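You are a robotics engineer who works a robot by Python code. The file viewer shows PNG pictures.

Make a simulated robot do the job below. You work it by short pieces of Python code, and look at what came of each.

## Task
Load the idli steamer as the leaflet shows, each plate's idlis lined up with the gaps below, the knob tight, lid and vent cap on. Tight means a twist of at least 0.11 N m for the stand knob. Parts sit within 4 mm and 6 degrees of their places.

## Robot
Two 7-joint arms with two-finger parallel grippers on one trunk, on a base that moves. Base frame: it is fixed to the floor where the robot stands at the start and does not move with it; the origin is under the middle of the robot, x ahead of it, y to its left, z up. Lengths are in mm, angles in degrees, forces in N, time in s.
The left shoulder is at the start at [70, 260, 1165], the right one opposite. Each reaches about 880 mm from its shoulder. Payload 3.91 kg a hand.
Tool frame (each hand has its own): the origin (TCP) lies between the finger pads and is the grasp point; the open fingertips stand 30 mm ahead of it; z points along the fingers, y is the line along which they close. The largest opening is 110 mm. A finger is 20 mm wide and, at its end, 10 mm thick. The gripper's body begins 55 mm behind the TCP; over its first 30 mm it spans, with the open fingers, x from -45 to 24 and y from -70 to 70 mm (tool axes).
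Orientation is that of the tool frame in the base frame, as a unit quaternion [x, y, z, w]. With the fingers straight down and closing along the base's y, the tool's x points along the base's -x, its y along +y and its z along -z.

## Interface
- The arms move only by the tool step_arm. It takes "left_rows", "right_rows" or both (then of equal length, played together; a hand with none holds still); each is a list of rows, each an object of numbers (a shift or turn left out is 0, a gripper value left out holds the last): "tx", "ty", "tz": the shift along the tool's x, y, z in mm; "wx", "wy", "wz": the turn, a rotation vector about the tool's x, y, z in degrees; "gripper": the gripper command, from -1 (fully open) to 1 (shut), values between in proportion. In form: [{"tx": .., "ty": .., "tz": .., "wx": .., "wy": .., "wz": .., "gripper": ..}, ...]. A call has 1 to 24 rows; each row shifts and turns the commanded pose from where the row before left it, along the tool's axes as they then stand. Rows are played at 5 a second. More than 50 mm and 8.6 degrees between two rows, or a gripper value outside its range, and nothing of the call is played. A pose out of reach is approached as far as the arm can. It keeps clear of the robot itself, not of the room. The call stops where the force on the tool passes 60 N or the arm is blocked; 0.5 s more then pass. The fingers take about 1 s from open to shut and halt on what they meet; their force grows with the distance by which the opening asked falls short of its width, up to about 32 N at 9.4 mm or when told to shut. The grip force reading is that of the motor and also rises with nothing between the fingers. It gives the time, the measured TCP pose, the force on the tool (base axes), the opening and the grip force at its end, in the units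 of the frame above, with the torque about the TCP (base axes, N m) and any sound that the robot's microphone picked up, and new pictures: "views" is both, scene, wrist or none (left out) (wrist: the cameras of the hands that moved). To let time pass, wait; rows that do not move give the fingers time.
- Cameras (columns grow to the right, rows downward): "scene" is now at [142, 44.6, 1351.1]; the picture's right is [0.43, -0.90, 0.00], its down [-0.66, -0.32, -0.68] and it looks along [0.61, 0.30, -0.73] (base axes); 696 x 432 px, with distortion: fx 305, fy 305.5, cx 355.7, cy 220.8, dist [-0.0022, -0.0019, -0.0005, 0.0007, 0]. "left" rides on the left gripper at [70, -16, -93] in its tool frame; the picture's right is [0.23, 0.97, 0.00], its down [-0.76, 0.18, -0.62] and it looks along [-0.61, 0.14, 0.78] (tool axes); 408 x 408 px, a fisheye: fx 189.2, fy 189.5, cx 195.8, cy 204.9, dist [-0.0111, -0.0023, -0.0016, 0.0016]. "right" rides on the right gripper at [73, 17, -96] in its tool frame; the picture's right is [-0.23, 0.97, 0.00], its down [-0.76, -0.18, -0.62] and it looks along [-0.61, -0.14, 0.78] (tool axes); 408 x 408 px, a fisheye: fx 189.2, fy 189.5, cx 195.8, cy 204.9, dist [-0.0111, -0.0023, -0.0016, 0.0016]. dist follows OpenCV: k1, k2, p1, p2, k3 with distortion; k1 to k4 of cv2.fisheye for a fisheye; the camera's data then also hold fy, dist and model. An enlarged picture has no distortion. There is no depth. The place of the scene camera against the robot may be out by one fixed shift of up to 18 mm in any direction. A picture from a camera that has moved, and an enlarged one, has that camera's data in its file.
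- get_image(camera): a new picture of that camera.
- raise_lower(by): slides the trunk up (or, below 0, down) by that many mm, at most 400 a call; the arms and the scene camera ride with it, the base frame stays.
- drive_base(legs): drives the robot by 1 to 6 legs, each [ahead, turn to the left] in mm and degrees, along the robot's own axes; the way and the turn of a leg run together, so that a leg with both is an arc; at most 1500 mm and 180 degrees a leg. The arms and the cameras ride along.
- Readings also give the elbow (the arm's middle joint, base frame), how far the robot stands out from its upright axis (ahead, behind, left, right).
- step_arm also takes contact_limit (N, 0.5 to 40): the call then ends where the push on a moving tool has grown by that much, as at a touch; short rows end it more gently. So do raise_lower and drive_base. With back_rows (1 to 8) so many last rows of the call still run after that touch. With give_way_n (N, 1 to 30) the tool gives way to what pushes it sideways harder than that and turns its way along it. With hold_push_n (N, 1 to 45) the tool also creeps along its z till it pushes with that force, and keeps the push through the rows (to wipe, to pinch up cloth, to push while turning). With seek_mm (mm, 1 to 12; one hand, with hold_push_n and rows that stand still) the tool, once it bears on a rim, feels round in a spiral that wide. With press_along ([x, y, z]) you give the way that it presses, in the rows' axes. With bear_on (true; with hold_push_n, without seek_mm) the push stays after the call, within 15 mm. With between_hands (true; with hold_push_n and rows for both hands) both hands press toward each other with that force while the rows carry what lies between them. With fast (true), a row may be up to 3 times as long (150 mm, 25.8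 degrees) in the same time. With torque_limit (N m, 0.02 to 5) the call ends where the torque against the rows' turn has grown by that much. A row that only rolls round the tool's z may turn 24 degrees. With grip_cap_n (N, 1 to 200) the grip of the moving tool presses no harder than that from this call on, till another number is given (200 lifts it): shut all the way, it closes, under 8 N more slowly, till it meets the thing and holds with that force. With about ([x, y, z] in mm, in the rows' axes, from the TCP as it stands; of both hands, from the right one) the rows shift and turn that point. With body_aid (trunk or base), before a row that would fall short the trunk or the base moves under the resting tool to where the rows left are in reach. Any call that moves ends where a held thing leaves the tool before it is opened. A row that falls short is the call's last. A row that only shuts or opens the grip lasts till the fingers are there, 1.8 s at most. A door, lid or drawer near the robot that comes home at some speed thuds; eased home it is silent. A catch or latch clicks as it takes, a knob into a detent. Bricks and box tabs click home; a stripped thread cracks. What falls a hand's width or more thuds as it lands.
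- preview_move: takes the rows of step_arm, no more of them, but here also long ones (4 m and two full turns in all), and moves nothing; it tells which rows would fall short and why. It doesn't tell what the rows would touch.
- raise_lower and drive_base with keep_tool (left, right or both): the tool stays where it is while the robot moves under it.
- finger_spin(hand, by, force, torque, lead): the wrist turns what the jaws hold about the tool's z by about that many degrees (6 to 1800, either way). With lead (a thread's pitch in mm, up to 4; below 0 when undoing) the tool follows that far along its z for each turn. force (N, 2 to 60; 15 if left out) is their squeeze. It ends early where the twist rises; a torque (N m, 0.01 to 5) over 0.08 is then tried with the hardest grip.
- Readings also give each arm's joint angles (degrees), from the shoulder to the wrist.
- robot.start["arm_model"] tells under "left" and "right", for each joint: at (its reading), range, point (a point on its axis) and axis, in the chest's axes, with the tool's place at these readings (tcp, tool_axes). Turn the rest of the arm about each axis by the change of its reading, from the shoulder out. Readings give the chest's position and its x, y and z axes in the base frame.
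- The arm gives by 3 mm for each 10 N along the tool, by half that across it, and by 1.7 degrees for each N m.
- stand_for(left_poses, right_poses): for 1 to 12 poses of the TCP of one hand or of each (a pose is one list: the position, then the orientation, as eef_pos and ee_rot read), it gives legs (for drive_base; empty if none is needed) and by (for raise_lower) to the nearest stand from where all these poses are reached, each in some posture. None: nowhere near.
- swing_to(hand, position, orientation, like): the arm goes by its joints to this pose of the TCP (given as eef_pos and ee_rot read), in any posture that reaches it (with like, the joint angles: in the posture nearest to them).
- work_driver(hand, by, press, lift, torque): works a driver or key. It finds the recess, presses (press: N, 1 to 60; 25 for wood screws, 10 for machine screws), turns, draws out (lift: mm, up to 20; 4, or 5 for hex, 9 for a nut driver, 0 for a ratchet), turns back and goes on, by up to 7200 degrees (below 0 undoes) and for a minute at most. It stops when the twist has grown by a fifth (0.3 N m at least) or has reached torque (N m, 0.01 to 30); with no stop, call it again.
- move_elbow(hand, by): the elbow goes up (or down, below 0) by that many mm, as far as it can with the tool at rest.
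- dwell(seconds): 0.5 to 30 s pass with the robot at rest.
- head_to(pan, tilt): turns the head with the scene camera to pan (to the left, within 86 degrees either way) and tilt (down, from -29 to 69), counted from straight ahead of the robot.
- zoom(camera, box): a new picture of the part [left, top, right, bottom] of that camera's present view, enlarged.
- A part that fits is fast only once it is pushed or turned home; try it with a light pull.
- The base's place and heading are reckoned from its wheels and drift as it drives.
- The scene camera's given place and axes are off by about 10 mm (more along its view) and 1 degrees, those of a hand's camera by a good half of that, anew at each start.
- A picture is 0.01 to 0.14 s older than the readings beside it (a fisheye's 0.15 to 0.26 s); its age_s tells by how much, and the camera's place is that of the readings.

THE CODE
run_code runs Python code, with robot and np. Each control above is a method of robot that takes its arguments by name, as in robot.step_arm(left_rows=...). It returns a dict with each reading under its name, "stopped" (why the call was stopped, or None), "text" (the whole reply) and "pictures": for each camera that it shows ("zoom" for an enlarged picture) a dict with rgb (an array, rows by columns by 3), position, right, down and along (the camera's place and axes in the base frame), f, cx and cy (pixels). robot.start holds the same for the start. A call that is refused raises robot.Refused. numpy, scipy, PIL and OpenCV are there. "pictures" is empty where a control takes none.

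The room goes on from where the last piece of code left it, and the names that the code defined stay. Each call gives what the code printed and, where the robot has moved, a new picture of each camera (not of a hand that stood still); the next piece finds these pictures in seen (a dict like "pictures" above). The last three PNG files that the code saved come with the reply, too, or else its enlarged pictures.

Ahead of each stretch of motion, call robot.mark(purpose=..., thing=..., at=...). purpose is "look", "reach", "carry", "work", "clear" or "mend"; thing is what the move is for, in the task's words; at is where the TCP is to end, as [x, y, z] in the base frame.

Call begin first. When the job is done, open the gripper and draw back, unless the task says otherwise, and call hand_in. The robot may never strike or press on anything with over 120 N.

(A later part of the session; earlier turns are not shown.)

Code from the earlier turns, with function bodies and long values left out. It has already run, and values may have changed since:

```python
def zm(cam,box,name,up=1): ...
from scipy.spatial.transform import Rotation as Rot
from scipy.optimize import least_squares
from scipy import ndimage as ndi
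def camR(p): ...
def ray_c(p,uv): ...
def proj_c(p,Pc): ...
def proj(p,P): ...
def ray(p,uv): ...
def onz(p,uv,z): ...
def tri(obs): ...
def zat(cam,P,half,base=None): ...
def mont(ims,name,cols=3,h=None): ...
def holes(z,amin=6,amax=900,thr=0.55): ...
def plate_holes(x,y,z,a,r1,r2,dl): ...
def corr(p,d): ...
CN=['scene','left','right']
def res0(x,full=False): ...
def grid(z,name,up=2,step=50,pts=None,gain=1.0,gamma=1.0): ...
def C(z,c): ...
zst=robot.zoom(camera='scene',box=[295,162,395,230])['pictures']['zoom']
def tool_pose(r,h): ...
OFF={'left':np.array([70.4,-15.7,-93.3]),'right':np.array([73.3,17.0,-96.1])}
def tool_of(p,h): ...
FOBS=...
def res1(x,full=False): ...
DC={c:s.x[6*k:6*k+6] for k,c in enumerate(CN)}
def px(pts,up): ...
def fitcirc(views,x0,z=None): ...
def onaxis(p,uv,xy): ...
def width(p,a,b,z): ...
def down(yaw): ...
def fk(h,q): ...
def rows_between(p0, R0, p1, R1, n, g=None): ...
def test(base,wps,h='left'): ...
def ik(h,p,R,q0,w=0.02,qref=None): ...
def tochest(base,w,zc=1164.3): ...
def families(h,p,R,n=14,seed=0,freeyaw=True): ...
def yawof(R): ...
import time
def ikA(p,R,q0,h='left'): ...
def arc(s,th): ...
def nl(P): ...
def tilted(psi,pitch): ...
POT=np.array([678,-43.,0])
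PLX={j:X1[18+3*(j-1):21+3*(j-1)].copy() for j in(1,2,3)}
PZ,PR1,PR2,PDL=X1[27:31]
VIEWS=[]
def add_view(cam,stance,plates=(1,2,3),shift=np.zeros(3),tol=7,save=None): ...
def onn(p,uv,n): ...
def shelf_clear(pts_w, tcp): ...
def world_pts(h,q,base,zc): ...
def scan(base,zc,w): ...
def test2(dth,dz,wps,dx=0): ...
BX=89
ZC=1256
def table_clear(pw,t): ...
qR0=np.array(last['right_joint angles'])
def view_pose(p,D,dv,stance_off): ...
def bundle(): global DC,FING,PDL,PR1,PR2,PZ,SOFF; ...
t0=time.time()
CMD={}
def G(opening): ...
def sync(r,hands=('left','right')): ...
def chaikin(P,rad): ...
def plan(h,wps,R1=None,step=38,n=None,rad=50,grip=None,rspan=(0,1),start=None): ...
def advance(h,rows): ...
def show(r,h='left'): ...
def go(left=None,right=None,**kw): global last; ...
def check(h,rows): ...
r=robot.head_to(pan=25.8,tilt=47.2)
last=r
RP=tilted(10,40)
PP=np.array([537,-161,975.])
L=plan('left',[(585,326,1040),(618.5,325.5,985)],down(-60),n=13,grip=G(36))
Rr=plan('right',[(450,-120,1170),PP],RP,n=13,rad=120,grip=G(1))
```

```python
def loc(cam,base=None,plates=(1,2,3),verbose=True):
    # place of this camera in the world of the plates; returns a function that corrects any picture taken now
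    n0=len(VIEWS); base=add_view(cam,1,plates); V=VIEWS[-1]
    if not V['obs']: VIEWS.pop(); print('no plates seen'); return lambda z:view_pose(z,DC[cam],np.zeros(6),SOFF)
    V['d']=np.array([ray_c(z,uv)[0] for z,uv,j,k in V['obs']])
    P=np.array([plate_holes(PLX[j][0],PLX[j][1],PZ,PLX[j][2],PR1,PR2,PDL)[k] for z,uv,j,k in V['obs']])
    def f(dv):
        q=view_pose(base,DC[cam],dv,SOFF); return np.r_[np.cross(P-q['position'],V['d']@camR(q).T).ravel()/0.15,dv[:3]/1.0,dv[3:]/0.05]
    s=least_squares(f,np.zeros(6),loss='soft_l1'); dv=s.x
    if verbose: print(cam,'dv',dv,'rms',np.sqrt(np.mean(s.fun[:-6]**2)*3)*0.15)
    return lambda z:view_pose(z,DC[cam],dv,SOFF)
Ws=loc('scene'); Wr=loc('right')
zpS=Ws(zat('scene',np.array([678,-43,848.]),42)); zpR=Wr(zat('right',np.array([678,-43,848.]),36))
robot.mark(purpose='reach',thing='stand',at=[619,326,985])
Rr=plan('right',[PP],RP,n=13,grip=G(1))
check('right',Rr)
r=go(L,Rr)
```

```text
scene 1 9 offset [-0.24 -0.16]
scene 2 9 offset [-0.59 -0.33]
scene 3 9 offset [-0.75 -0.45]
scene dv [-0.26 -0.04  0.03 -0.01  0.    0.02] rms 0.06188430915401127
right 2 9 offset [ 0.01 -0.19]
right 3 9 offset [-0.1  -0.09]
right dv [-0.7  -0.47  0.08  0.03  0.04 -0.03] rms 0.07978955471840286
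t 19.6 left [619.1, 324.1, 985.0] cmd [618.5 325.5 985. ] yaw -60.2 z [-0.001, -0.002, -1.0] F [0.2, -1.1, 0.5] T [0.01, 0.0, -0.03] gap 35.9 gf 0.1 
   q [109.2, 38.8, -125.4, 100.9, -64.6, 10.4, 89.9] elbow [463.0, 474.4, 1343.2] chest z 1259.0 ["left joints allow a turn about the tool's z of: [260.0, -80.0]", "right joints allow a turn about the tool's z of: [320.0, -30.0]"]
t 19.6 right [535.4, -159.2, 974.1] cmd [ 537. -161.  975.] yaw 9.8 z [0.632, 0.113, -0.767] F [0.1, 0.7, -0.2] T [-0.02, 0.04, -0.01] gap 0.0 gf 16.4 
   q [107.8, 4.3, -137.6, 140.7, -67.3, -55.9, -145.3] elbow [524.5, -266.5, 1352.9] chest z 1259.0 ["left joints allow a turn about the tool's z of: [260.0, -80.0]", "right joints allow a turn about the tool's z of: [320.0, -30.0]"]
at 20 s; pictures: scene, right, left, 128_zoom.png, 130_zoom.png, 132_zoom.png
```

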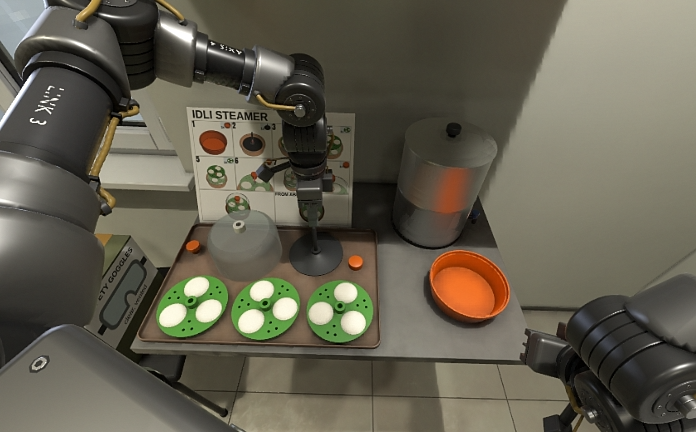

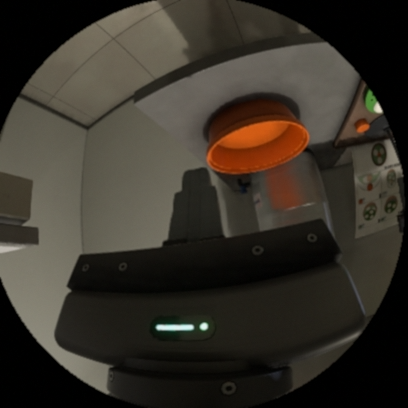

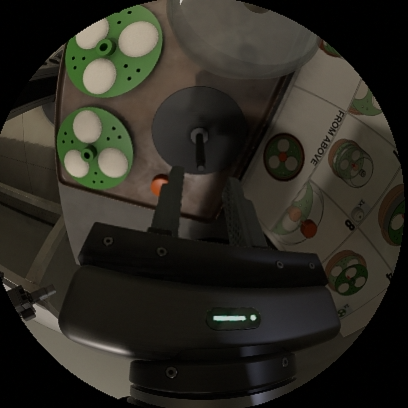

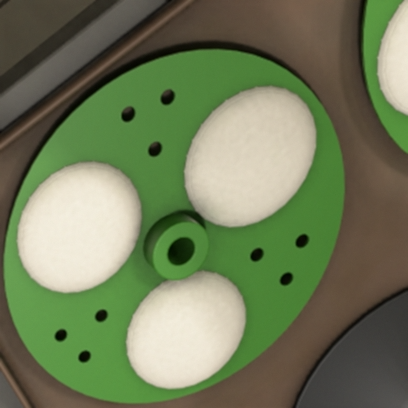

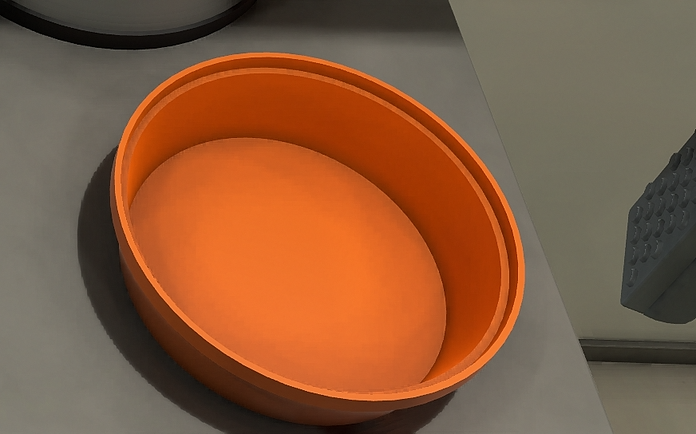

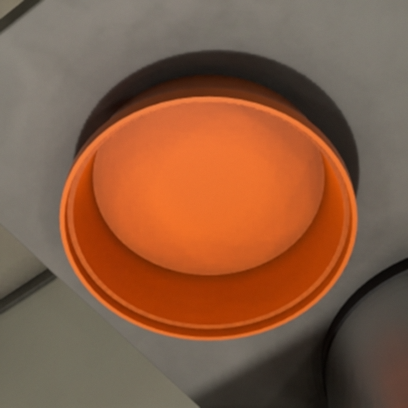

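```python
Wl=loc('left',plates=(2,3)); 
pl_=VIEWS[-1]['pic']; t,R=tool_of(pl_,'left')
zA=zat('left',t+R@np.array([0,0,25.]),50)
def fpts(t,R,gap): return np.array([t+R@np.array([x*FING[0],sg*(gap/2+FING[1]),FING[2]]) for sg in(-1,1) for x in(1,-1)])
grid(zA,'a.png',3,pts=proj(C(zA,'left'),fpts(t,R,35.9)),gamma=0.5)
Ws=loc('scene')
zB=zat('scene',np.array([619,325,900.]),55); 
def toolw(W,p,h='left'):
    # tool pose in the plates' world
    q=W(p); q0=corr(p,DC[h]); t,R=tool_of(p,h); dR=camR(q)@camR(q0).T
    return q['position']+dR@(t-q0['position']),dR@R
tw,Rw=toolw(Wl,pl_); print(tw,yawof(Rw),Rw[:,2])
grid(zB,'b.png',2,pts=proj(Ws(zB),fpts(tw,Rw,35.9)),gamma=0.6)
zC=zat('left',np.array([619,325,825.]),52); grid(zC,'c.png',3,gamma=0.5);
```

```text
left 2 9 offset [-2.97 -1.21]
left 3 9 offset [-2.75 -2.1 ]
left dv [ 1.44  0.4  -1.48  0.04  0.02  0.01] rms 0.10137218297580361
scene 1 9 offset [-0.49 -0.14]
scene 2 9 offset [-0.74 -0.14]
scene 3 9 offset [-0.9  -0.28]
scene dv [-0.1  -0.37  0.05  0.01  0.01  0.01] rms 0.03681112610707669
[621.08 325.33 984.58] -60.206891639300785 [-0. -0. -1.]
at 20 s; pictures: a.png, b.png, c.png
```

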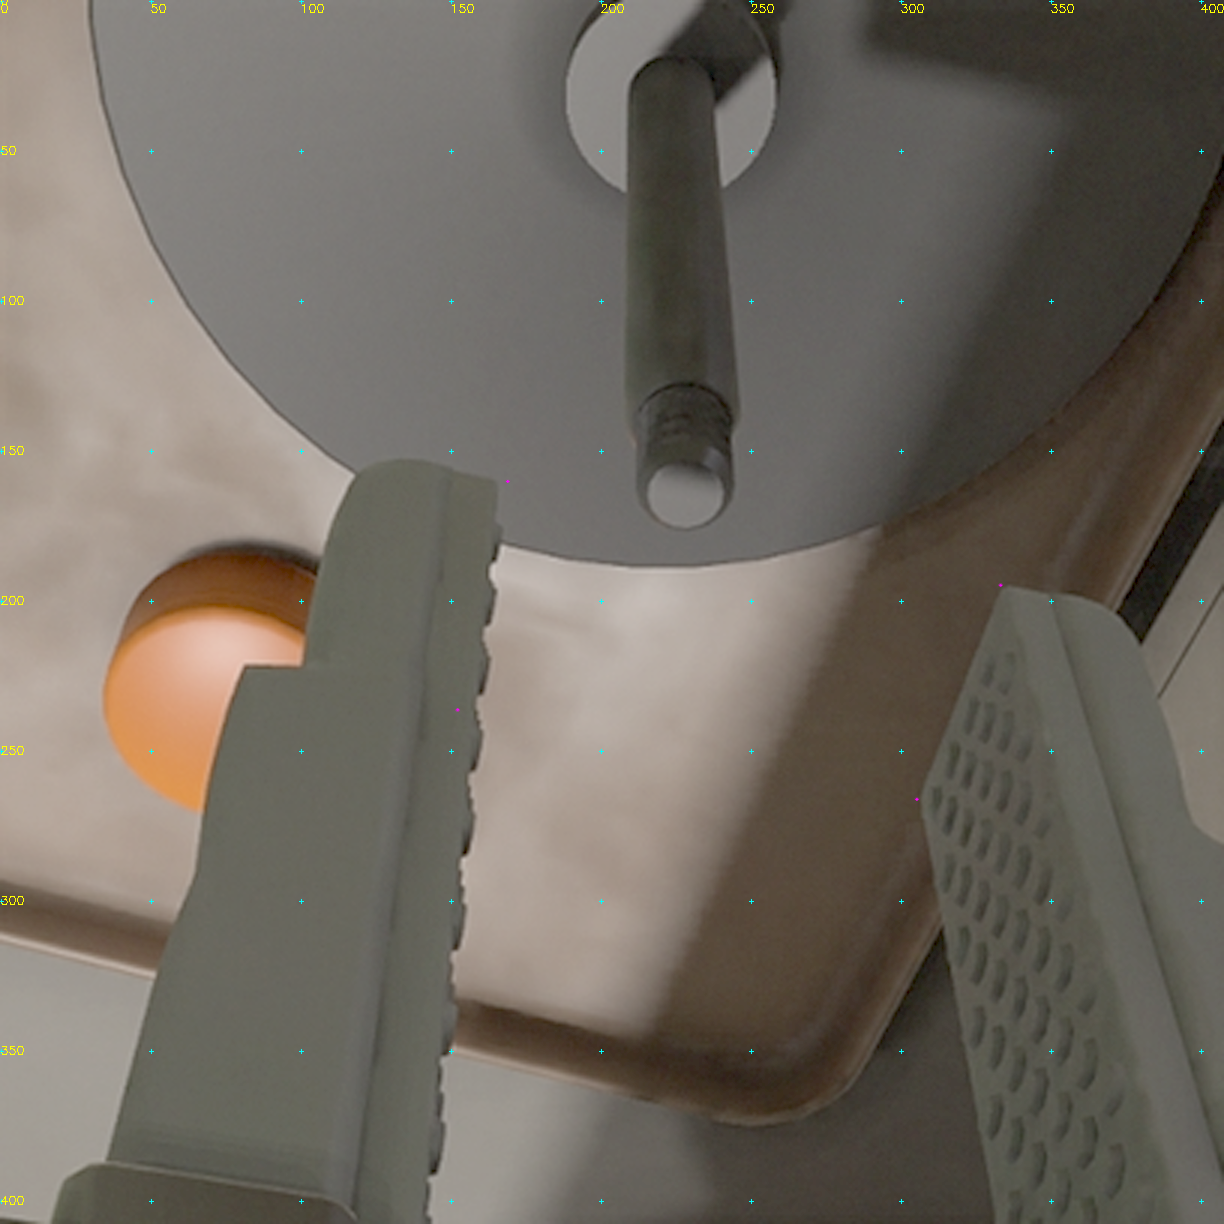

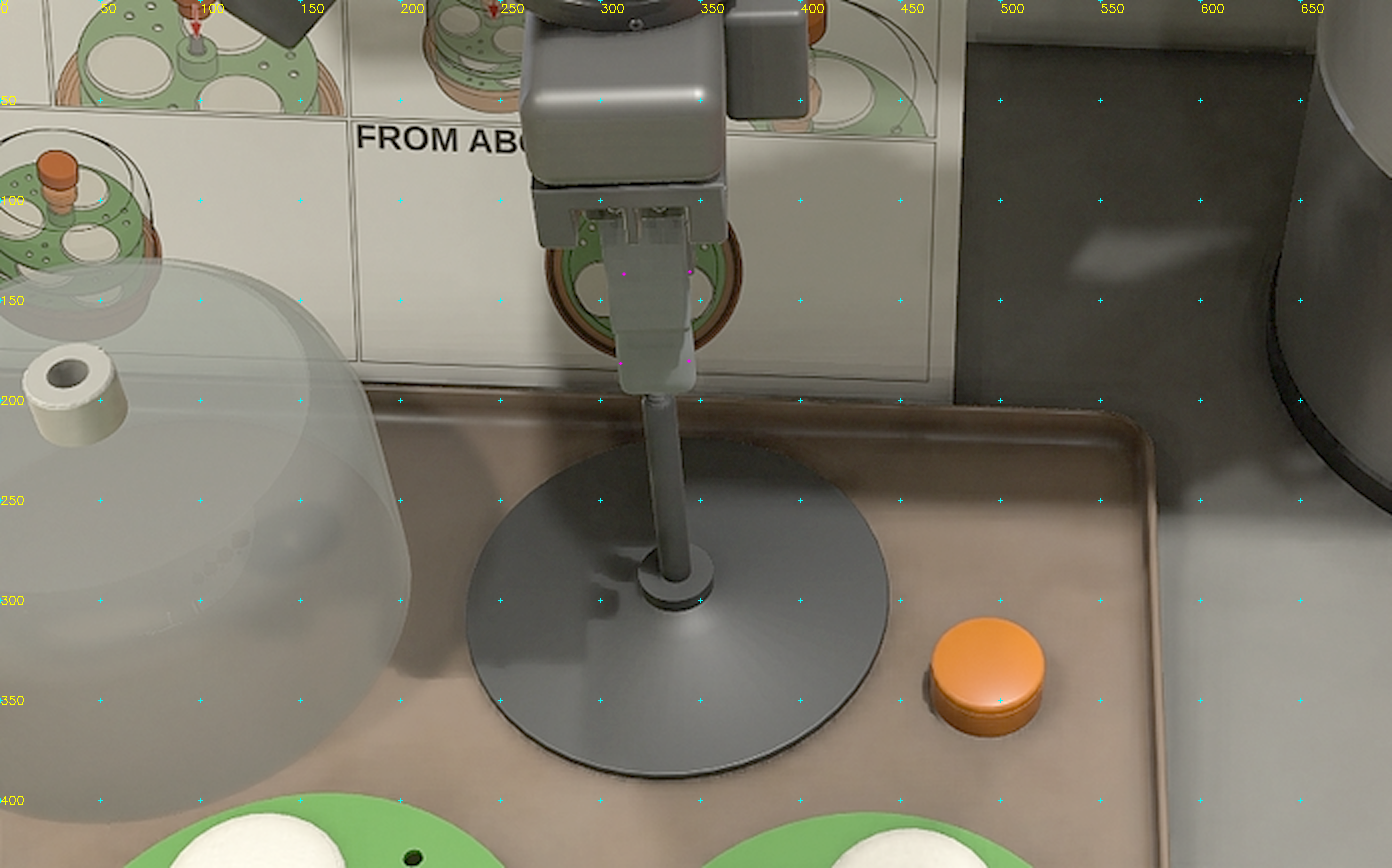

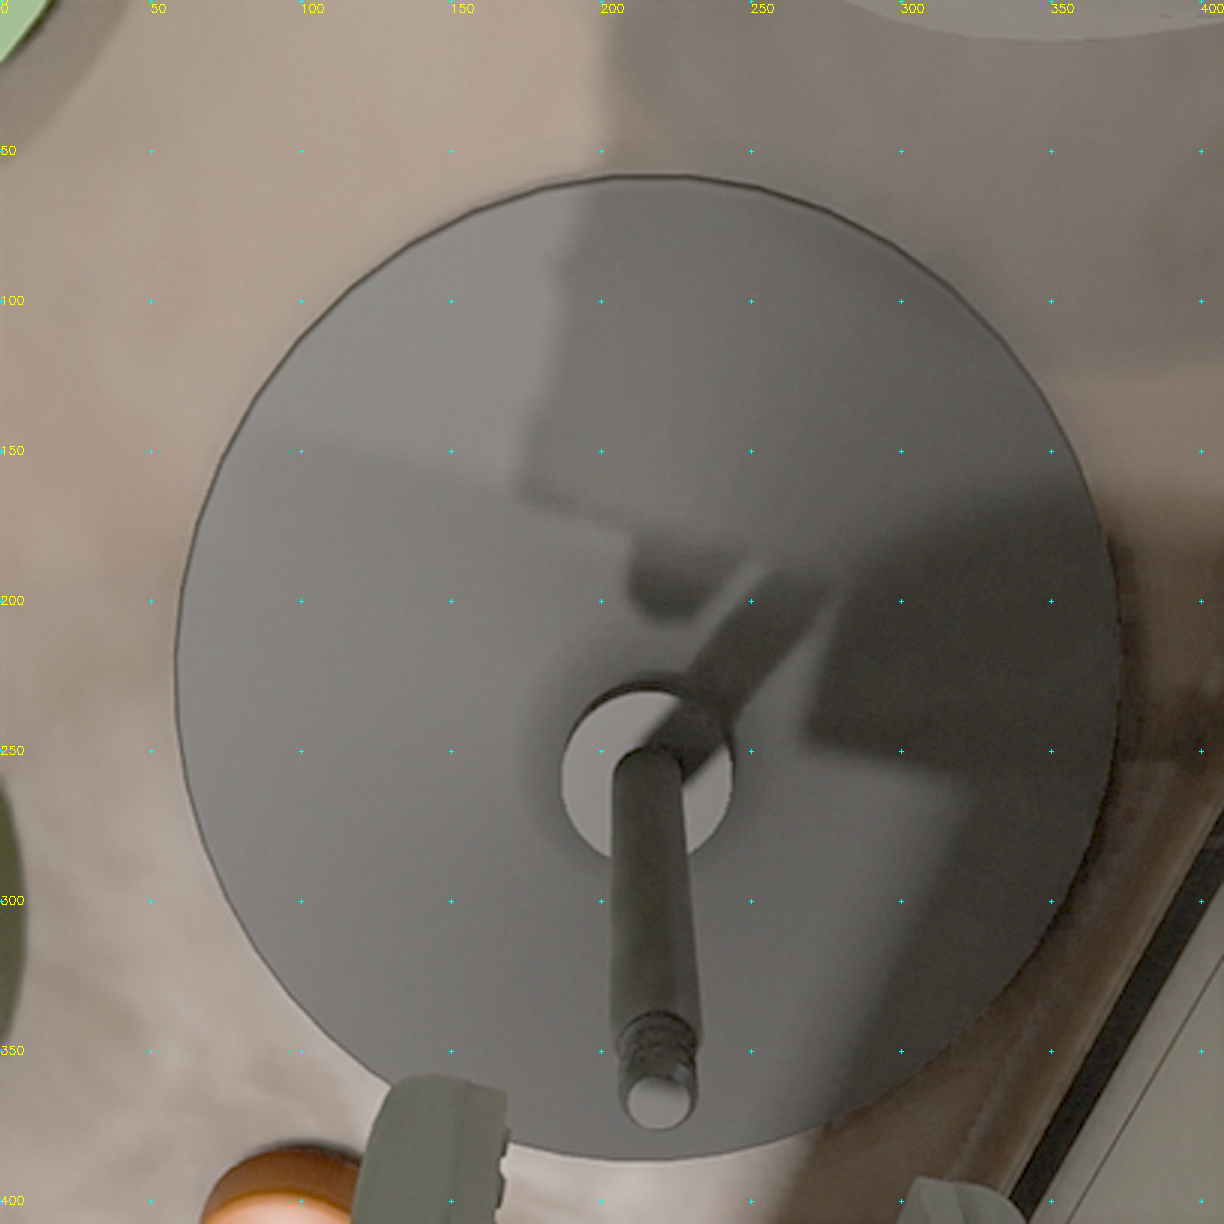

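```python
FOBS+=[('left',zA,px((497.5,481),3),(1,-1),17.95),('left',zA,px((1004,586.5),3),(1,1),17.95),('left',zA,px((920.5,803),3),(-1,1),17.95)]
iS=len(VIEWS)-1; iL=iS-1
bundle()
def Wv(i): V=VIEWS[i]; return lambda z:view_pose(z,DC[V['cam']],V['dv'],SOFF if V['stance'] else np.zeros(3))
def raw(z,i):
    q=dict(z); 
    for k in('position','right','down','along'): q[k]=VIEWS[i]['pic'][k]
    return q
def circ(c,z,r,n=72,a0=0,a1=360):
    a=np.radians(np.linspace(a0,a1,n,endpoint=False)); return np.c_[c[0]+r*np.cos(a),c[1]+r*np.sin(a),np.full(n,z)]
def edges(p,c,z,r,feat,sign=0,span=2.5,n=90,a0=0,a1=360,thr=4,sig=1.0):
    # picture points where feat changes most across the circle; sign>0: brighter outside
    F=ndi.gaussian_filter(feat(p['rgb'].astype(float)),sig); out=[]; H,W=F.shape
    A=proj(p,circ(c,z,r-span,n,a0,a1)); Bq=proj(p,circ(c,z,r+span,n,a0,a1))
    for a,b in zip(A,Bq):
        if min(a.min(),b.min())<2 or max(a[0],b[0])>W-3 or max(a[1],b[1])>H-3: continue
        m=max(9,int(np.linalg.norm(b-a)*4)); S=a+np.linspace(0,1,m)[:,None]*(b-a)
        v=ndi.map_coordinates(F,[S[:,1],S[:,0]],order=3,prefilter=False); g=np.gradient(v)*m/np.linalg.norm(b-a)
        g=np.abs(g) if sign==0 else g*sign; k=g.argmax()
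        if 0<k<m-1 and g[k]>thr: out.append(S[k])
    return np.array(out).reshape(-1,2)
lum=lambda im:im.mean(2); red=lambda im:im[...,0]; grn=lambda im:im[...,1]; org=lambda im:im[...,0]-im[...,2]
print([ (i,V['cam']) for i,V in enumerate(VIEWS)])
pS=Wv(10)(raw(zpS,10)); pR=Wv(11)(raw(zpR,11))
zpR2=view_pose(zat('right',np.array([678,-43,848.]),62),DC['right'],np.zeros(6),SOFF)
x=np.array([678,-43,88.5,867.])
for it in range(3):
    E=[(p,edges(p,x[:2],x[3],x[2],red,-1,span=3 if it==0 else 1.5)) for p in(pS,pR)]
    x,e=fitcirc(E,x)
print('rim',x,e,[len(a[1]) for a in E]); RIM=x
for p in(pS,pR,zpR2): print(fitcirc([(p,edges(p,x[:2],x[3],x[2],red,-1,span=3))],x,x[3]))
y=np.array([x[0],x[1],72.3,822.])
for it in range(3):
    E=[(p,edges(p,y[:2],y[3],y[2],grn,-1,span=3 if it==0 else 2,a0=a,a1=a+150)) for p,a in((pS,-85),(pR,-85))]
    y,e=fitcirc(E,y)
print('floor',y,e,[len(a[1]) for a in E])
pC=Wv(iL)(zC); pB=Wv(iS)(zB); pA=Wv(iL)(zA); p0=Wv(0)(zst)
b=np.array([619,325.5,69,824.])
for it in range(3):
    E=[(p,edges(p,b[:2],b[3],b[2],red,1,span=2.5,thr=1.5)) for p in(pC,pB,p0)]
    b,e=fitcirc(E,b)
print('base',b,e,[len(a[1]) for a in E])
print('top',tri([(pA,px((685,495),3)),(p0,px((537,98),2))]),onaxis(pA,px((685,495),3),b),'collar',tri([(pC,px((647,777),3)),(p0,px((547,488),2)),(pB,px((675,574),2))]))
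print('tool',toolw(Wv(iL),pl_))
print('cap',tri([(pB,px((988,664),2)),(p0,px((1068,628),2)),(pA,px((218,710),3))]))
```

```text
[[  0.14   1.49  -1.23  -9.59  -3.61 -12.76]
 [ -0.07  -0.09  -0.09  -7.57  -1.58 -15.55]
 [  0.31   0.02  -0.33  -1.64   1.4   -4.99]] 
 [[0.06 0.07 0.07 0.89 1.04 1.08]
 [0.05 0.07 0.07 0.21 0.48 0.93]
 [0.07 0.07 0.06 0.25 0.5  0.87]] 
 [[369.46 490.15 -25.62]
 [435.46 344.66 -10.62]
 [501.78 197.1  -50.61]] [835.26  39.94  57.91   0.14   9.72   0.51  30.24   1.25  -0.35   0.08] [1.28 0.07 0.09 0.   0.1  0.22 0.7  0.64 0.61 0.04]
rms [0.05 0.09 0.09 0.03 0.1  0.07 0.12 0.06 0.12 0.07 0.06 0.07 0.09 0.03]
scene 0 [ 0.19  0.06 -0.1   0.   -0.01 -0.03]
left 0 [ 0.41 -0.25 -0.26  0.   -0.01 -0.02]
right 0 [ 0.98  0.61 -0.13 -0.01 -0.05  0.02]
scene 0 [ 0.13 -0.08 -0.1  -0.   -0.01 -0.01]
left 0 [-0.71 -0.64  0.66 -0.02  0.01  0.04]
right 0 [-0.78  0.18 -0.28 -0.01  0.03  0.03]
left 0 [-0.25  0.13  0.1  -0.   -0.   -0.05]
scene 1 [-0.17  0.16  0.22 -0.01  0.    0.02]
left 1 [ 0.19 -0.27  0.41 -0.02 -0.01  0.03]
right 1 [-0.02  0.28  0.29  0.01 -0.01 -0.03]
scene 1 [-0.16  0.1   0.   -0.    0.    0.02]
right 1 [-0.52 -0.09  0.06  0.02  0.03 -0.02]
left 1 [ 0.81 -0.03 -0.98  0.03  0.    0.01]
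scene 1 [-0.04 -0.17  0.05  0.01  0.01  0.  ]
[(0, 'scene'), (1, 'left'), (2, 'right'), (3, 'scene'), (4, 'left'), (5, 'right'), (6, 'left'), (7, 'scene'), (8, 'left'), (9, 'right'), (10, 'scene'), (11, 'right'), (12, 'left'), (13, 'scene')]
rim [673.69 -40.69  87.22 872.87] 0.15147674823578855 [90, 90]
(array([673.61, -40.66,  87.11]), 0.05161195135619496)
(array([673.78, -40.71,  87.33]), 0.08605633670289083)
(array([676.19, -40.75,  88.27]), 0.16200464984697263)
floor [675.91 -41.23  72.56 820.8 ] 0.08796154017931593 [90, 90]
base [616.81 325.14  69.46 825.53] 0.6791634369528021 [69, 77, 74]
top (array([616.83, 324.77, 934.97]), [0.38211922646555924, 0.3821192264654332]) (np.float64(936.31), np.float64(0.21)) collar (array([616.39, 325.22, 839.74]), [0.11070337354602737, 0.3889861327390934, 0.45780226723507494])
tool (array([620.37, 324.67, 985.1 ]), array([[-0.5 ,  0.87, -0.  ],
       [ 0.87,  0.5 , -0.  ],
       [-0.  , -0.  , -1.  ]]))
cap (array([629.62, 220.06, 838.52]), [0.5120012158649716, 0.20327923229772968, 0.7131969674391307])
at 20 s; pictures: 150_zoom.png
```

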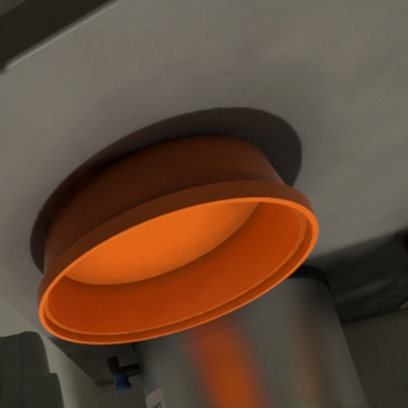

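```python
POT=np.array([674.0,-40.7,0]); ST=np.array([616.6,325.1,0])
tw,Rw=toolw(Wv(iL),pl_); CMD['left']=[tw,Rot.from_matrix(Rw)]
def Z(z): return np.array([0,0,float(z)])
robot.mark(purpose='reach',thing='stand',at=list(ST+Z(931)))
rows=plan('left',[ST+Z(965),ST+Z(931)],down(-60),n=5,rad=15,grip=G(30))
r=go(rows+[dict(gripper=1.0)],views='none')
Wl=loc('left',plates=(2,3)); pl_=VIEWS[-1]['pic'] if VIEWS[-1]['cam']=='left' else robot.get_image(camera='left')['pictures']['left']
print(toolw(Wl,pl_)[0])
t,R=tool_of(pl_,'left'); zA=zat('left',t+R@np.array([0,0,25.]),50); grid(zA,'a.png',2,gamma=0.5);
```

```text
t 21.6 left [616.8, 325.4, 932.1] cmd [616.6 325.1 931. ] yaw -59.6 z [-0.003, -0.001, -1.0] F [0.4, -0.8, -0.5] T [0.01, -0.02, -0.04] gap 9.3 gf 31.8 
   q [102.4, 38.5, -125.7, 98.7, -61.0, 5.6, 89.2] elbow [469.5, 476.8, 1310.4] chest z 1259.0 ["left joints allow a turn about the tool's z of: [260.0, -80.0]"]
left 2 6 offset [-0.93 -1.4 ]
left 3 9 offset [-1.34 -1.62]
left dv [ 0.02  1.3  -0.03  0.02 -0.01  0.07] rms 0.056015983490241124
[617.34 325.75 931.49]
at 22 s; pictures: scene, left, a.png
```

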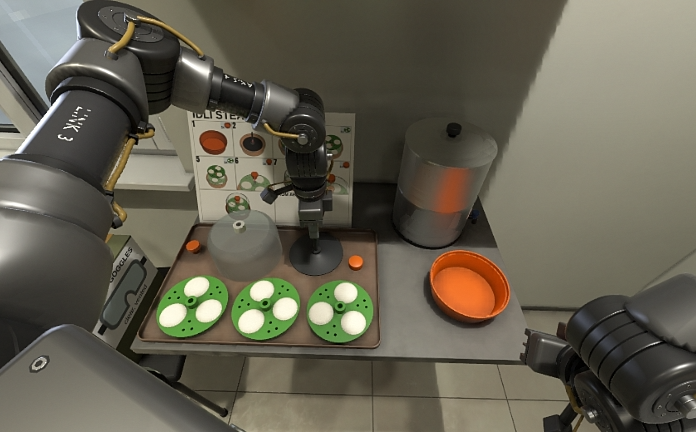

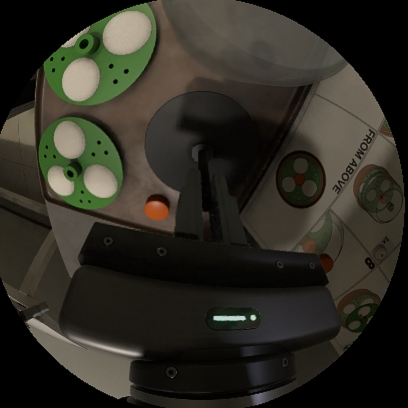

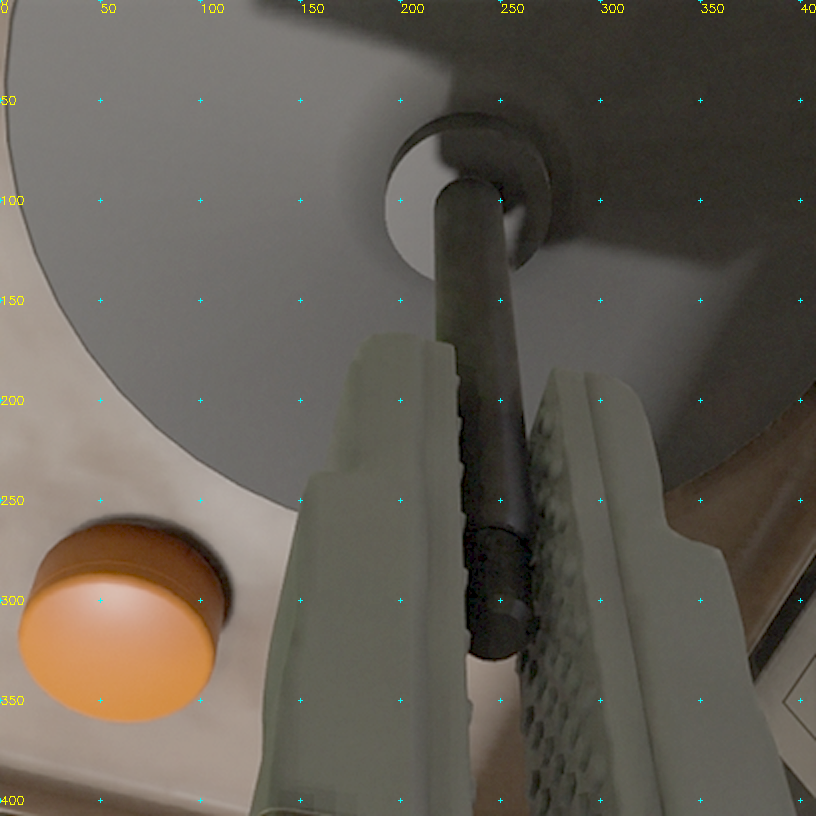

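```python
robot.mark(purpose='carry',thing='stand',at=list(POT+Z(932)))
rows=plan('left',[ST+[-3,-3,985],[640,140,1008],POT+Z(1010),POT+Z(965)],down(-60),rad=32,step=36)
print(len(rows)); check('left',rows)
r=go(rows)
Ws=loc('scene')
zS=Ws(zat('scene',POT+Z(875),48)); pl_=robot.get_image(camera='left')['pictures']['left']
zL=view_pose(zat('left',POT+Z(868),85),DC['left'],np.zeros(6),SOFF)
grid(zS,'a.png',2,gamma=0.7); grid(zL,'b.png',2.5,gamma=0.7);
```

```text
15
t 25.1 left [673.0, -40.4, 964.8] cmd [674.  -40.7 965. ] yaw -59.6 z [-0.003, -0.001, -1.0] F [0.3, -0.3, -1.8] T [0.05, 0.02, -0.03] gap 9.3 gf 32.3 
   q [98.6, -14.6, -120.9, 55.8, -66.2, 25.2, 104.0] elbow [515.5, 137.5, 1296.6] chest z 1258.8 ["left joints allow a turn about the tool's z of: [300.0, -80.0]"]
scene 2 9 offset [-0.53 -0.2 ]
scene 3 9 offset [-0.81 -0.38]
scene dv [-0.2   0.07  0.04 -0.01 -0.    0.02] rms 0.030602565962134117
at 25 s; pictures: scene, left, a.png, b.png
```

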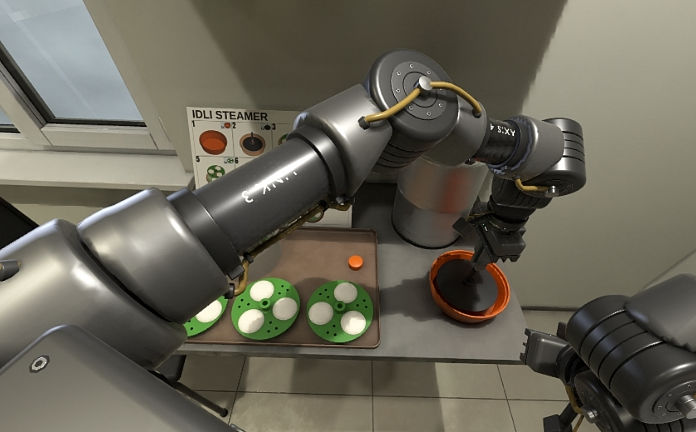

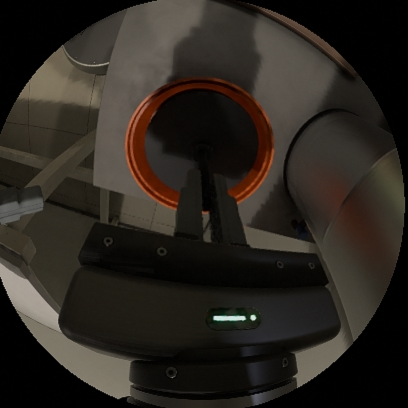

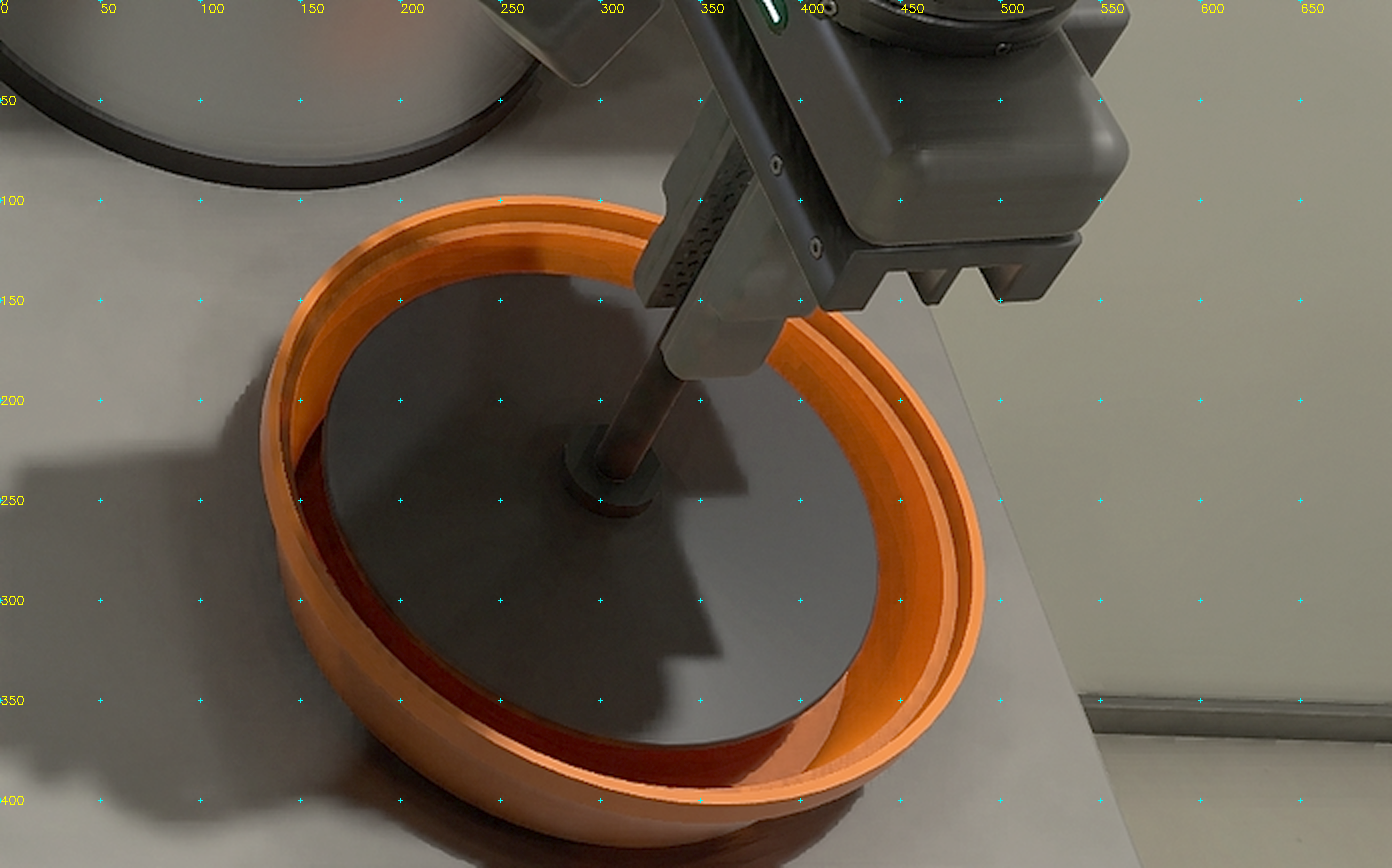

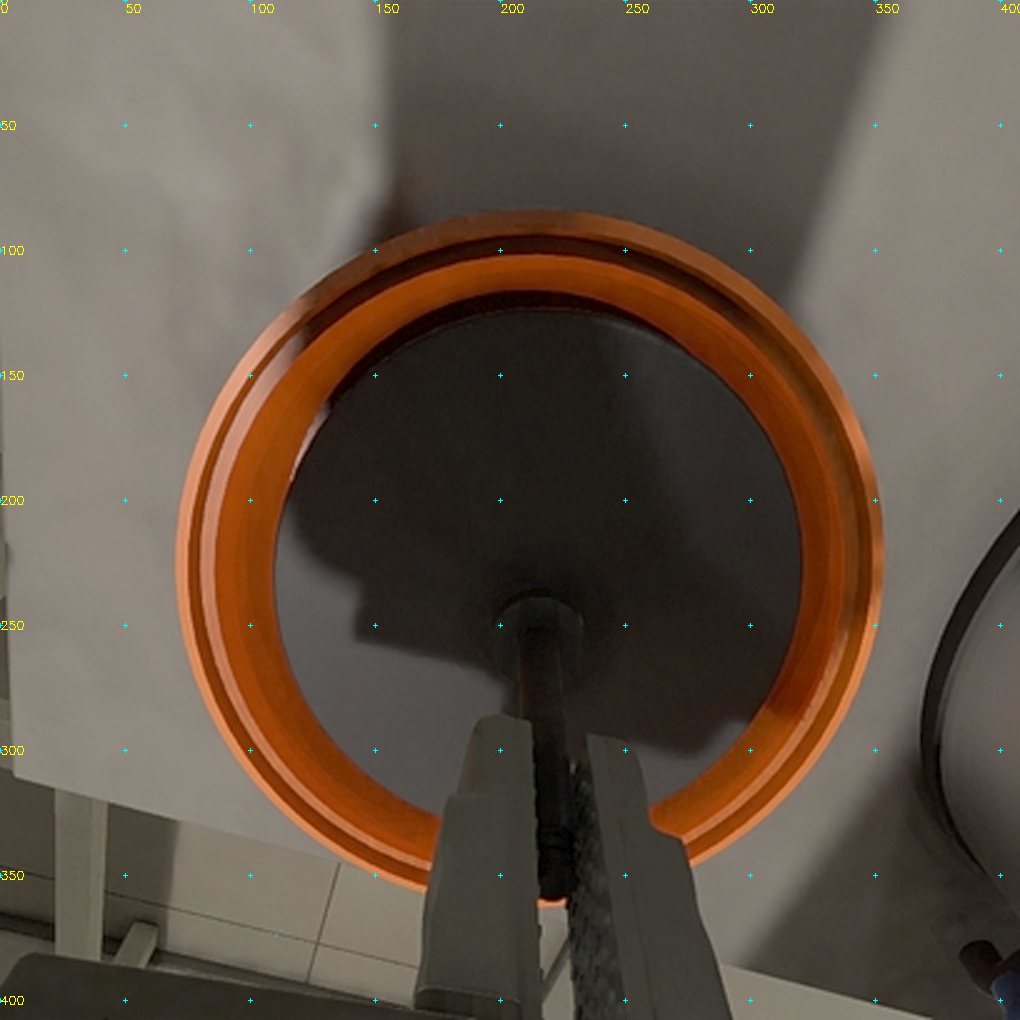

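```python
chroma=lambda im:(im[...,0]-im[...,2])
def fitR(p,x0,R,feat,sign,span=4,thr=2,a0=0,a1=360,z=None,its=3,ret=False):
    x=np.array(x0,float)  # x,y,z with known radius (or known z, free radius)
    for it in range(its):
        E=edges(p,x[:2],x[2],R,feat,sign,span=span if it==0 else max(1.5,span/2.5),thr=thr,a0=a0,a1=a1)
        if z is None:
            s=least_squares(lambda v:np.linalg.norm(onz(p,E,v[2])[:,:2]-v[:2],axis=1)-R,x,loss='cauchy',f_scale=0.25); x=s.x
        else:
            s=least_squares(lambda v:np.linalg.norm(onz(p,E,z)[:,:2]-v[:2],axis=1)-v[2],[x[0],x[1],R],loss='cauchy',f_scale=0.25); x=np.r_[s.x[:2],z]; R=s.x[2]
    out=np.r_[x,R,np.median(np.abs(s.fun)),len(E)]
    return (out,E) if ret else out
RR=87.2; ZR=872.6
print('rim scene',fitR(zS,POT+Z(ZR),RR,chroma,-1,z=ZR,a0=-130,a1=130))
a=fitR(zL,POT+Z(ZR),RR,chroma,-1,span=5); print('rim left',a)
dl=POT+Z(ZR)-a[:3]; zL2=dict(zL); zL2['position']=zL['position']+dl
E1=fitR(zS,POT+Z(859),69.3,chroma,1,z=859,ret=True); E2=fitR(zL2,POT+Z(859),69.3,chroma,1,z=859,ret=True)
print(E1[0],E2[0]); print('both',fitcirc([(zS,E1[1]),(zL2,E2[1])],[674,-41,69,859]))
W0=lambda cam:(lambda z:view_pose(z,DC[cam],np.zeros(6),SOFF))
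print('tool',toolw(W0('left'),pl_)[0]+dl)
zR=W0('right')(zat('right',POT+Z(900),75)); a=fitR(zR,POT+Z(ZR),RR,red,-1,span=4); print('rim right',a); DRC=POT+Z(ZR)-a[:3]
zR['position']=zR['position']+DRC
grid(zR,'a.png',2.5,pts=proj(zR,np.r_[circ(POT,ZR,RR,24),[POT+Z(z) for z in range(860,980,10)]]),gamma=0.7);
```

```text
rim scene [673.9  -40.73 872.6   87.2    0.05  76.  ]
rim left [673.48 -43.32 871.14  87.2    0.05  78.  ]
[675.9  -38.86 859.    68.89   0.08  82.  ] [674.53 -37.82 859.    69.26   0.07  61.  ]
both (array([674.7 , -38.33,  68.72, 860.46]), 0.5524646881872163)
tool [674.33 -36.94 965.75]
rim right [670.63 -44.03 875.17  87.2    0.29  64.  ]
at 25 s; pictures: a.png
```

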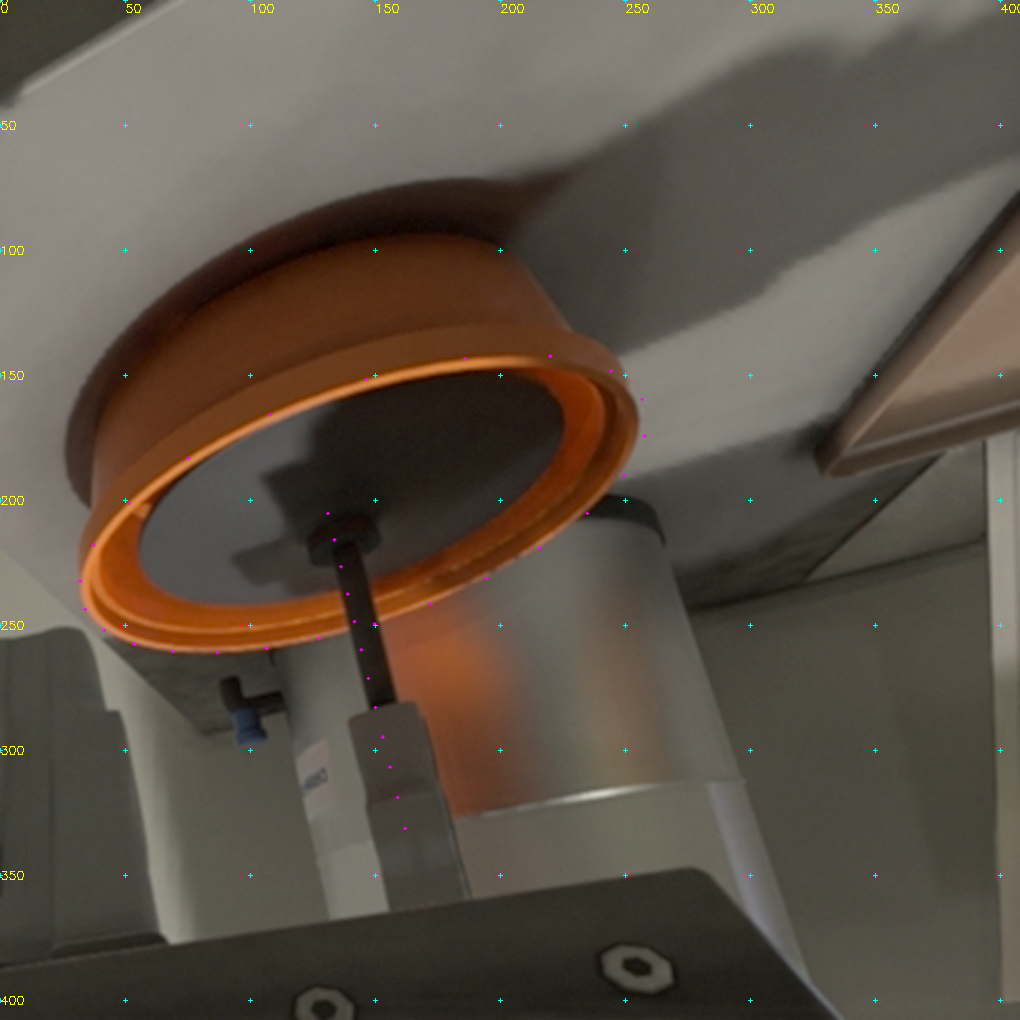

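```python
CMD['left'][0]=np.array([674.7,-38.3,965.7])   # the stand's axis, as measured
robot.mark(purpose='carry',thing='stand',at=list(POT+Z(932)))
r=go(plan('left',[POT+Z(952),POT+Z(938)],n=4,rad=6))
r=go([dict(tz=2.5)]*4,contact_limit=2.5)
Ws=loc('scene',verbose=False)
zS=Ws(zat('scene',POT+Z(860),48)); pl_=robot.get_image(camera='left')['pictures']['left']
zL=W0('left')(zat('left',POT+Z(868),92))
a=fitR(zL,POT+Z(ZR),RR,chroma,-1,span=5); print('rim left',a); dl=POT+Z(ZR)-a[:3]; zL['position']=zL['position']+dl
print('tool',toolw(W0('left'),pl_)[0]+dl)
print('rim scene',fitR(zS,POT+Z(ZR),RR,chroma,-1,z=ZR,a0=-130,a1=130))
print(fitR(zS,POT+Z(826.5),69.2,chroma,1,z=826.5,a0=-100,a1=80),fitR(zL,POT+Z(826.5),69.2,chroma,1,z=826.5))
grid(zL,'a.png',2.5,gamma=0.6);
```

```text
t 26.3 left [673.1, -41.7, 937.2] cmd [674.  -40.7 938. ] yaw -59.6 z [-0.003, -0.001, -1.0] F [-0.1, 0.4, -1.0] T [0.01, 0.01, 0.02] gap 9.3 gf 32.0 
   q [95.4, -15.6, -122.1, 53.5, -64.9, 23.8, 103.5] elbow [518.4, 129.9, 1276.5] chest z 1258.8 ["left joints allow a turn about the tool's z of: [290.0, -80.0]"]
t 27.6 left [674.9, -43.5, 931.9] cmd [674.9 -43.5 931.9] yaw -59.6 z [-0.003, -0.001, -1.0] F [0.0, -0.5, -1.8] T [0.01, 0.03, -0.01] gap 9.3 gf 31.7 
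   q [94.7, -16.1, -122.6, 52.2, -64.7, 23.9, 103.0] elbow [515.7, 128.3, 1268.6] chest z 1258.7 ["left joints allow a turn about the tool's z of: [290.0, -80.0]", "stopped in row 4 (left hand): the force on the tool changed by as much as was asked; the commanded pose now lies on the row's line, as far along as the tool got"]
scene 2 7 offset [-0.61 -0.14]
scene 3 9 offset [-0.92 -0.32]
rim left [673.13 -41.66 871.02  87.2    0.06  79.  ]
tool [674.52 -41.57 932.98]
rim scene [673.97 -40.67 872.6   87.21   0.06  71.  ]
[675.73 -42.36 826.5   68.68   0.07  70.  ] [674.65 -42.41 826.5   69.05   0.18  47.  ]
at 28 s; pictures: scene, left, a.png
```

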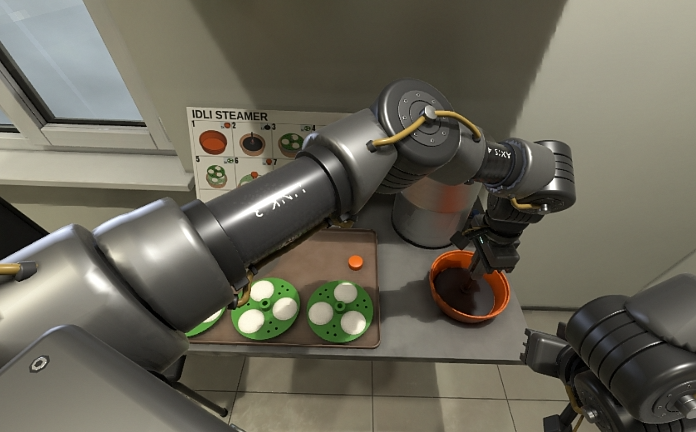

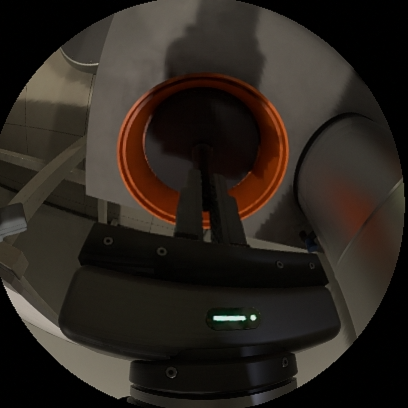

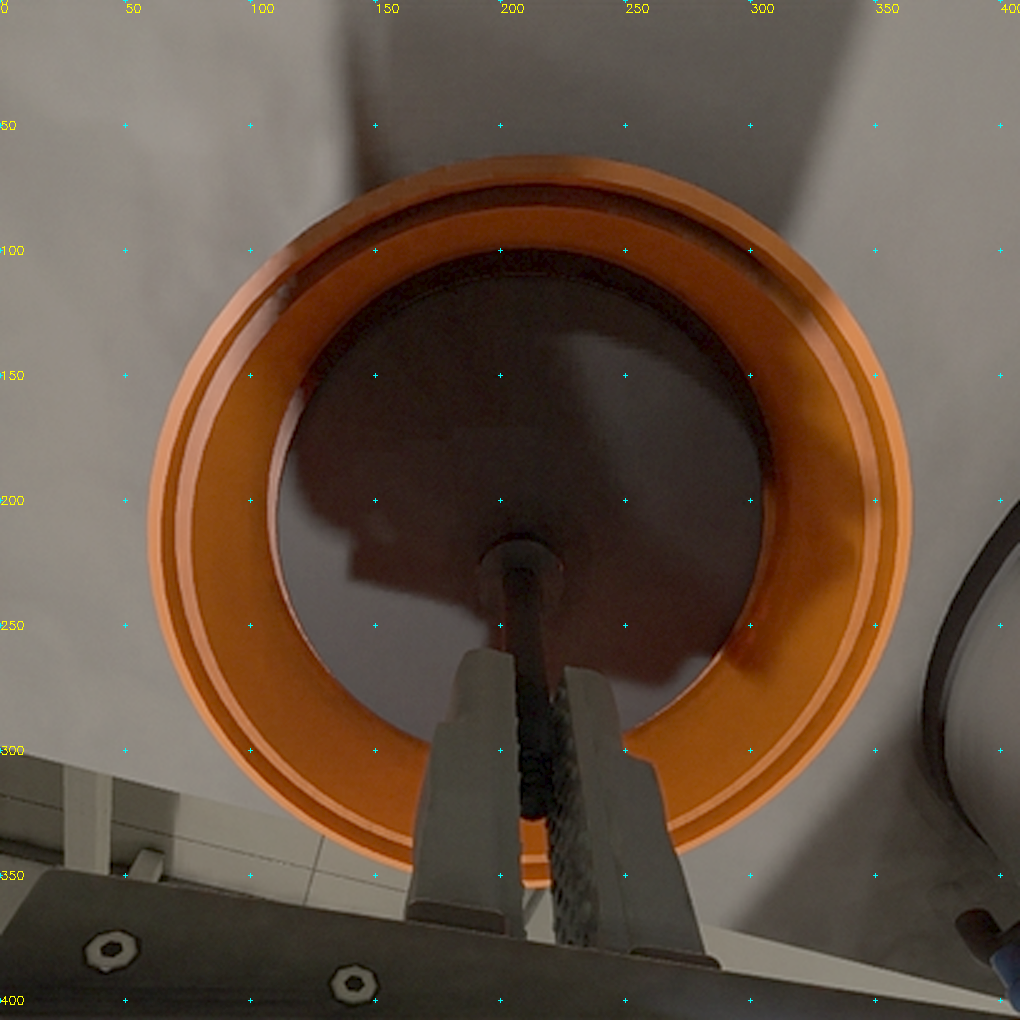

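```python
CMD['left']=[np.array([674.6,-42.1,933.0]),Rot.from_matrix(toolw(W0('left'),pl_)[1])]
robot.mark(purpose='carry',thing='stand',at=list(POT+Z(932)))
r=go(plan('left',[POT+[0,-0.2,932.0]],n=1)+[dict(tz=0)])
robot.mark(purpose='clear',thing='stand',at=list(POT+Z(990)))
r=go([dict(gripper=G(38))])
P3=np.r_[PLX[3][:2],0]
robot.mark(purpose='reach',thing='first plate',at=list(P3+Z(873)))
rows=plan('left',[POT+Z(1000),P3+[25,-35,975],P3+Z(930),P3+Z(900)],down(-75),rad=35,rspan=(0.2,0.9)); print(len(rows)); check('left',rows)
r=go(rows)
```

```text
t 28.1 left [672.8, -42.3, 932.0] cmd [674.  -40.9 932. ] yaw -59.6 z [-0.003, -0.001, -1.0] F [-0.1, -0.6, 0.7] T [0.04, -0.01, -0.03] gap 9.3 gf 31.9 
   q [94.7, -15.7, -122.3, 52.9, -64.7, 23.4, 103.2] elbow [517.4, 131.3, 1271.6] chest z 1258.9 ["left joints allow a turn about the tool's z of: [290.0, -80.0]"]
t 28.9 left [673.2, -40.7, 930.5] cmd [674.  -40.9 932. ] yaw -59.6 z [-0.003, -0.001, -1.0] F [-0.4, -0.6, 0.1] T [0.0, -0.01, 0.07] gap 38.1 gf 0.1 
   q [94.6, -15.5, -122.3, 53.1, -64.6, 23.2, 103.3] elbow [521.8, 129.2, 1273.1] chest z 1258.8 ["left joints allow a turn about the tool's z of: [290.0, -80.0]"]
13
t 32.0 left [502.3, 195.8, 899.8] cmd [501.78 197.1  900.  ] yaw -75.3 z [0.005, 0.004, -1.0] F [0.4, 0.7, 0.1] T [0.0, 0.04, 0.05] gap 38.1 gf 0.1 
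   q [94.5, 26.7, -119.7, 122.3, -64.3, -11.2, 107.1] elbow [511.7, 402.7, 1271.0] chest z 1259.2 ["left joints allow a turn about the tool's z of: [280.0, -60.0]"]
at 32 s; pictures: scene, left
```

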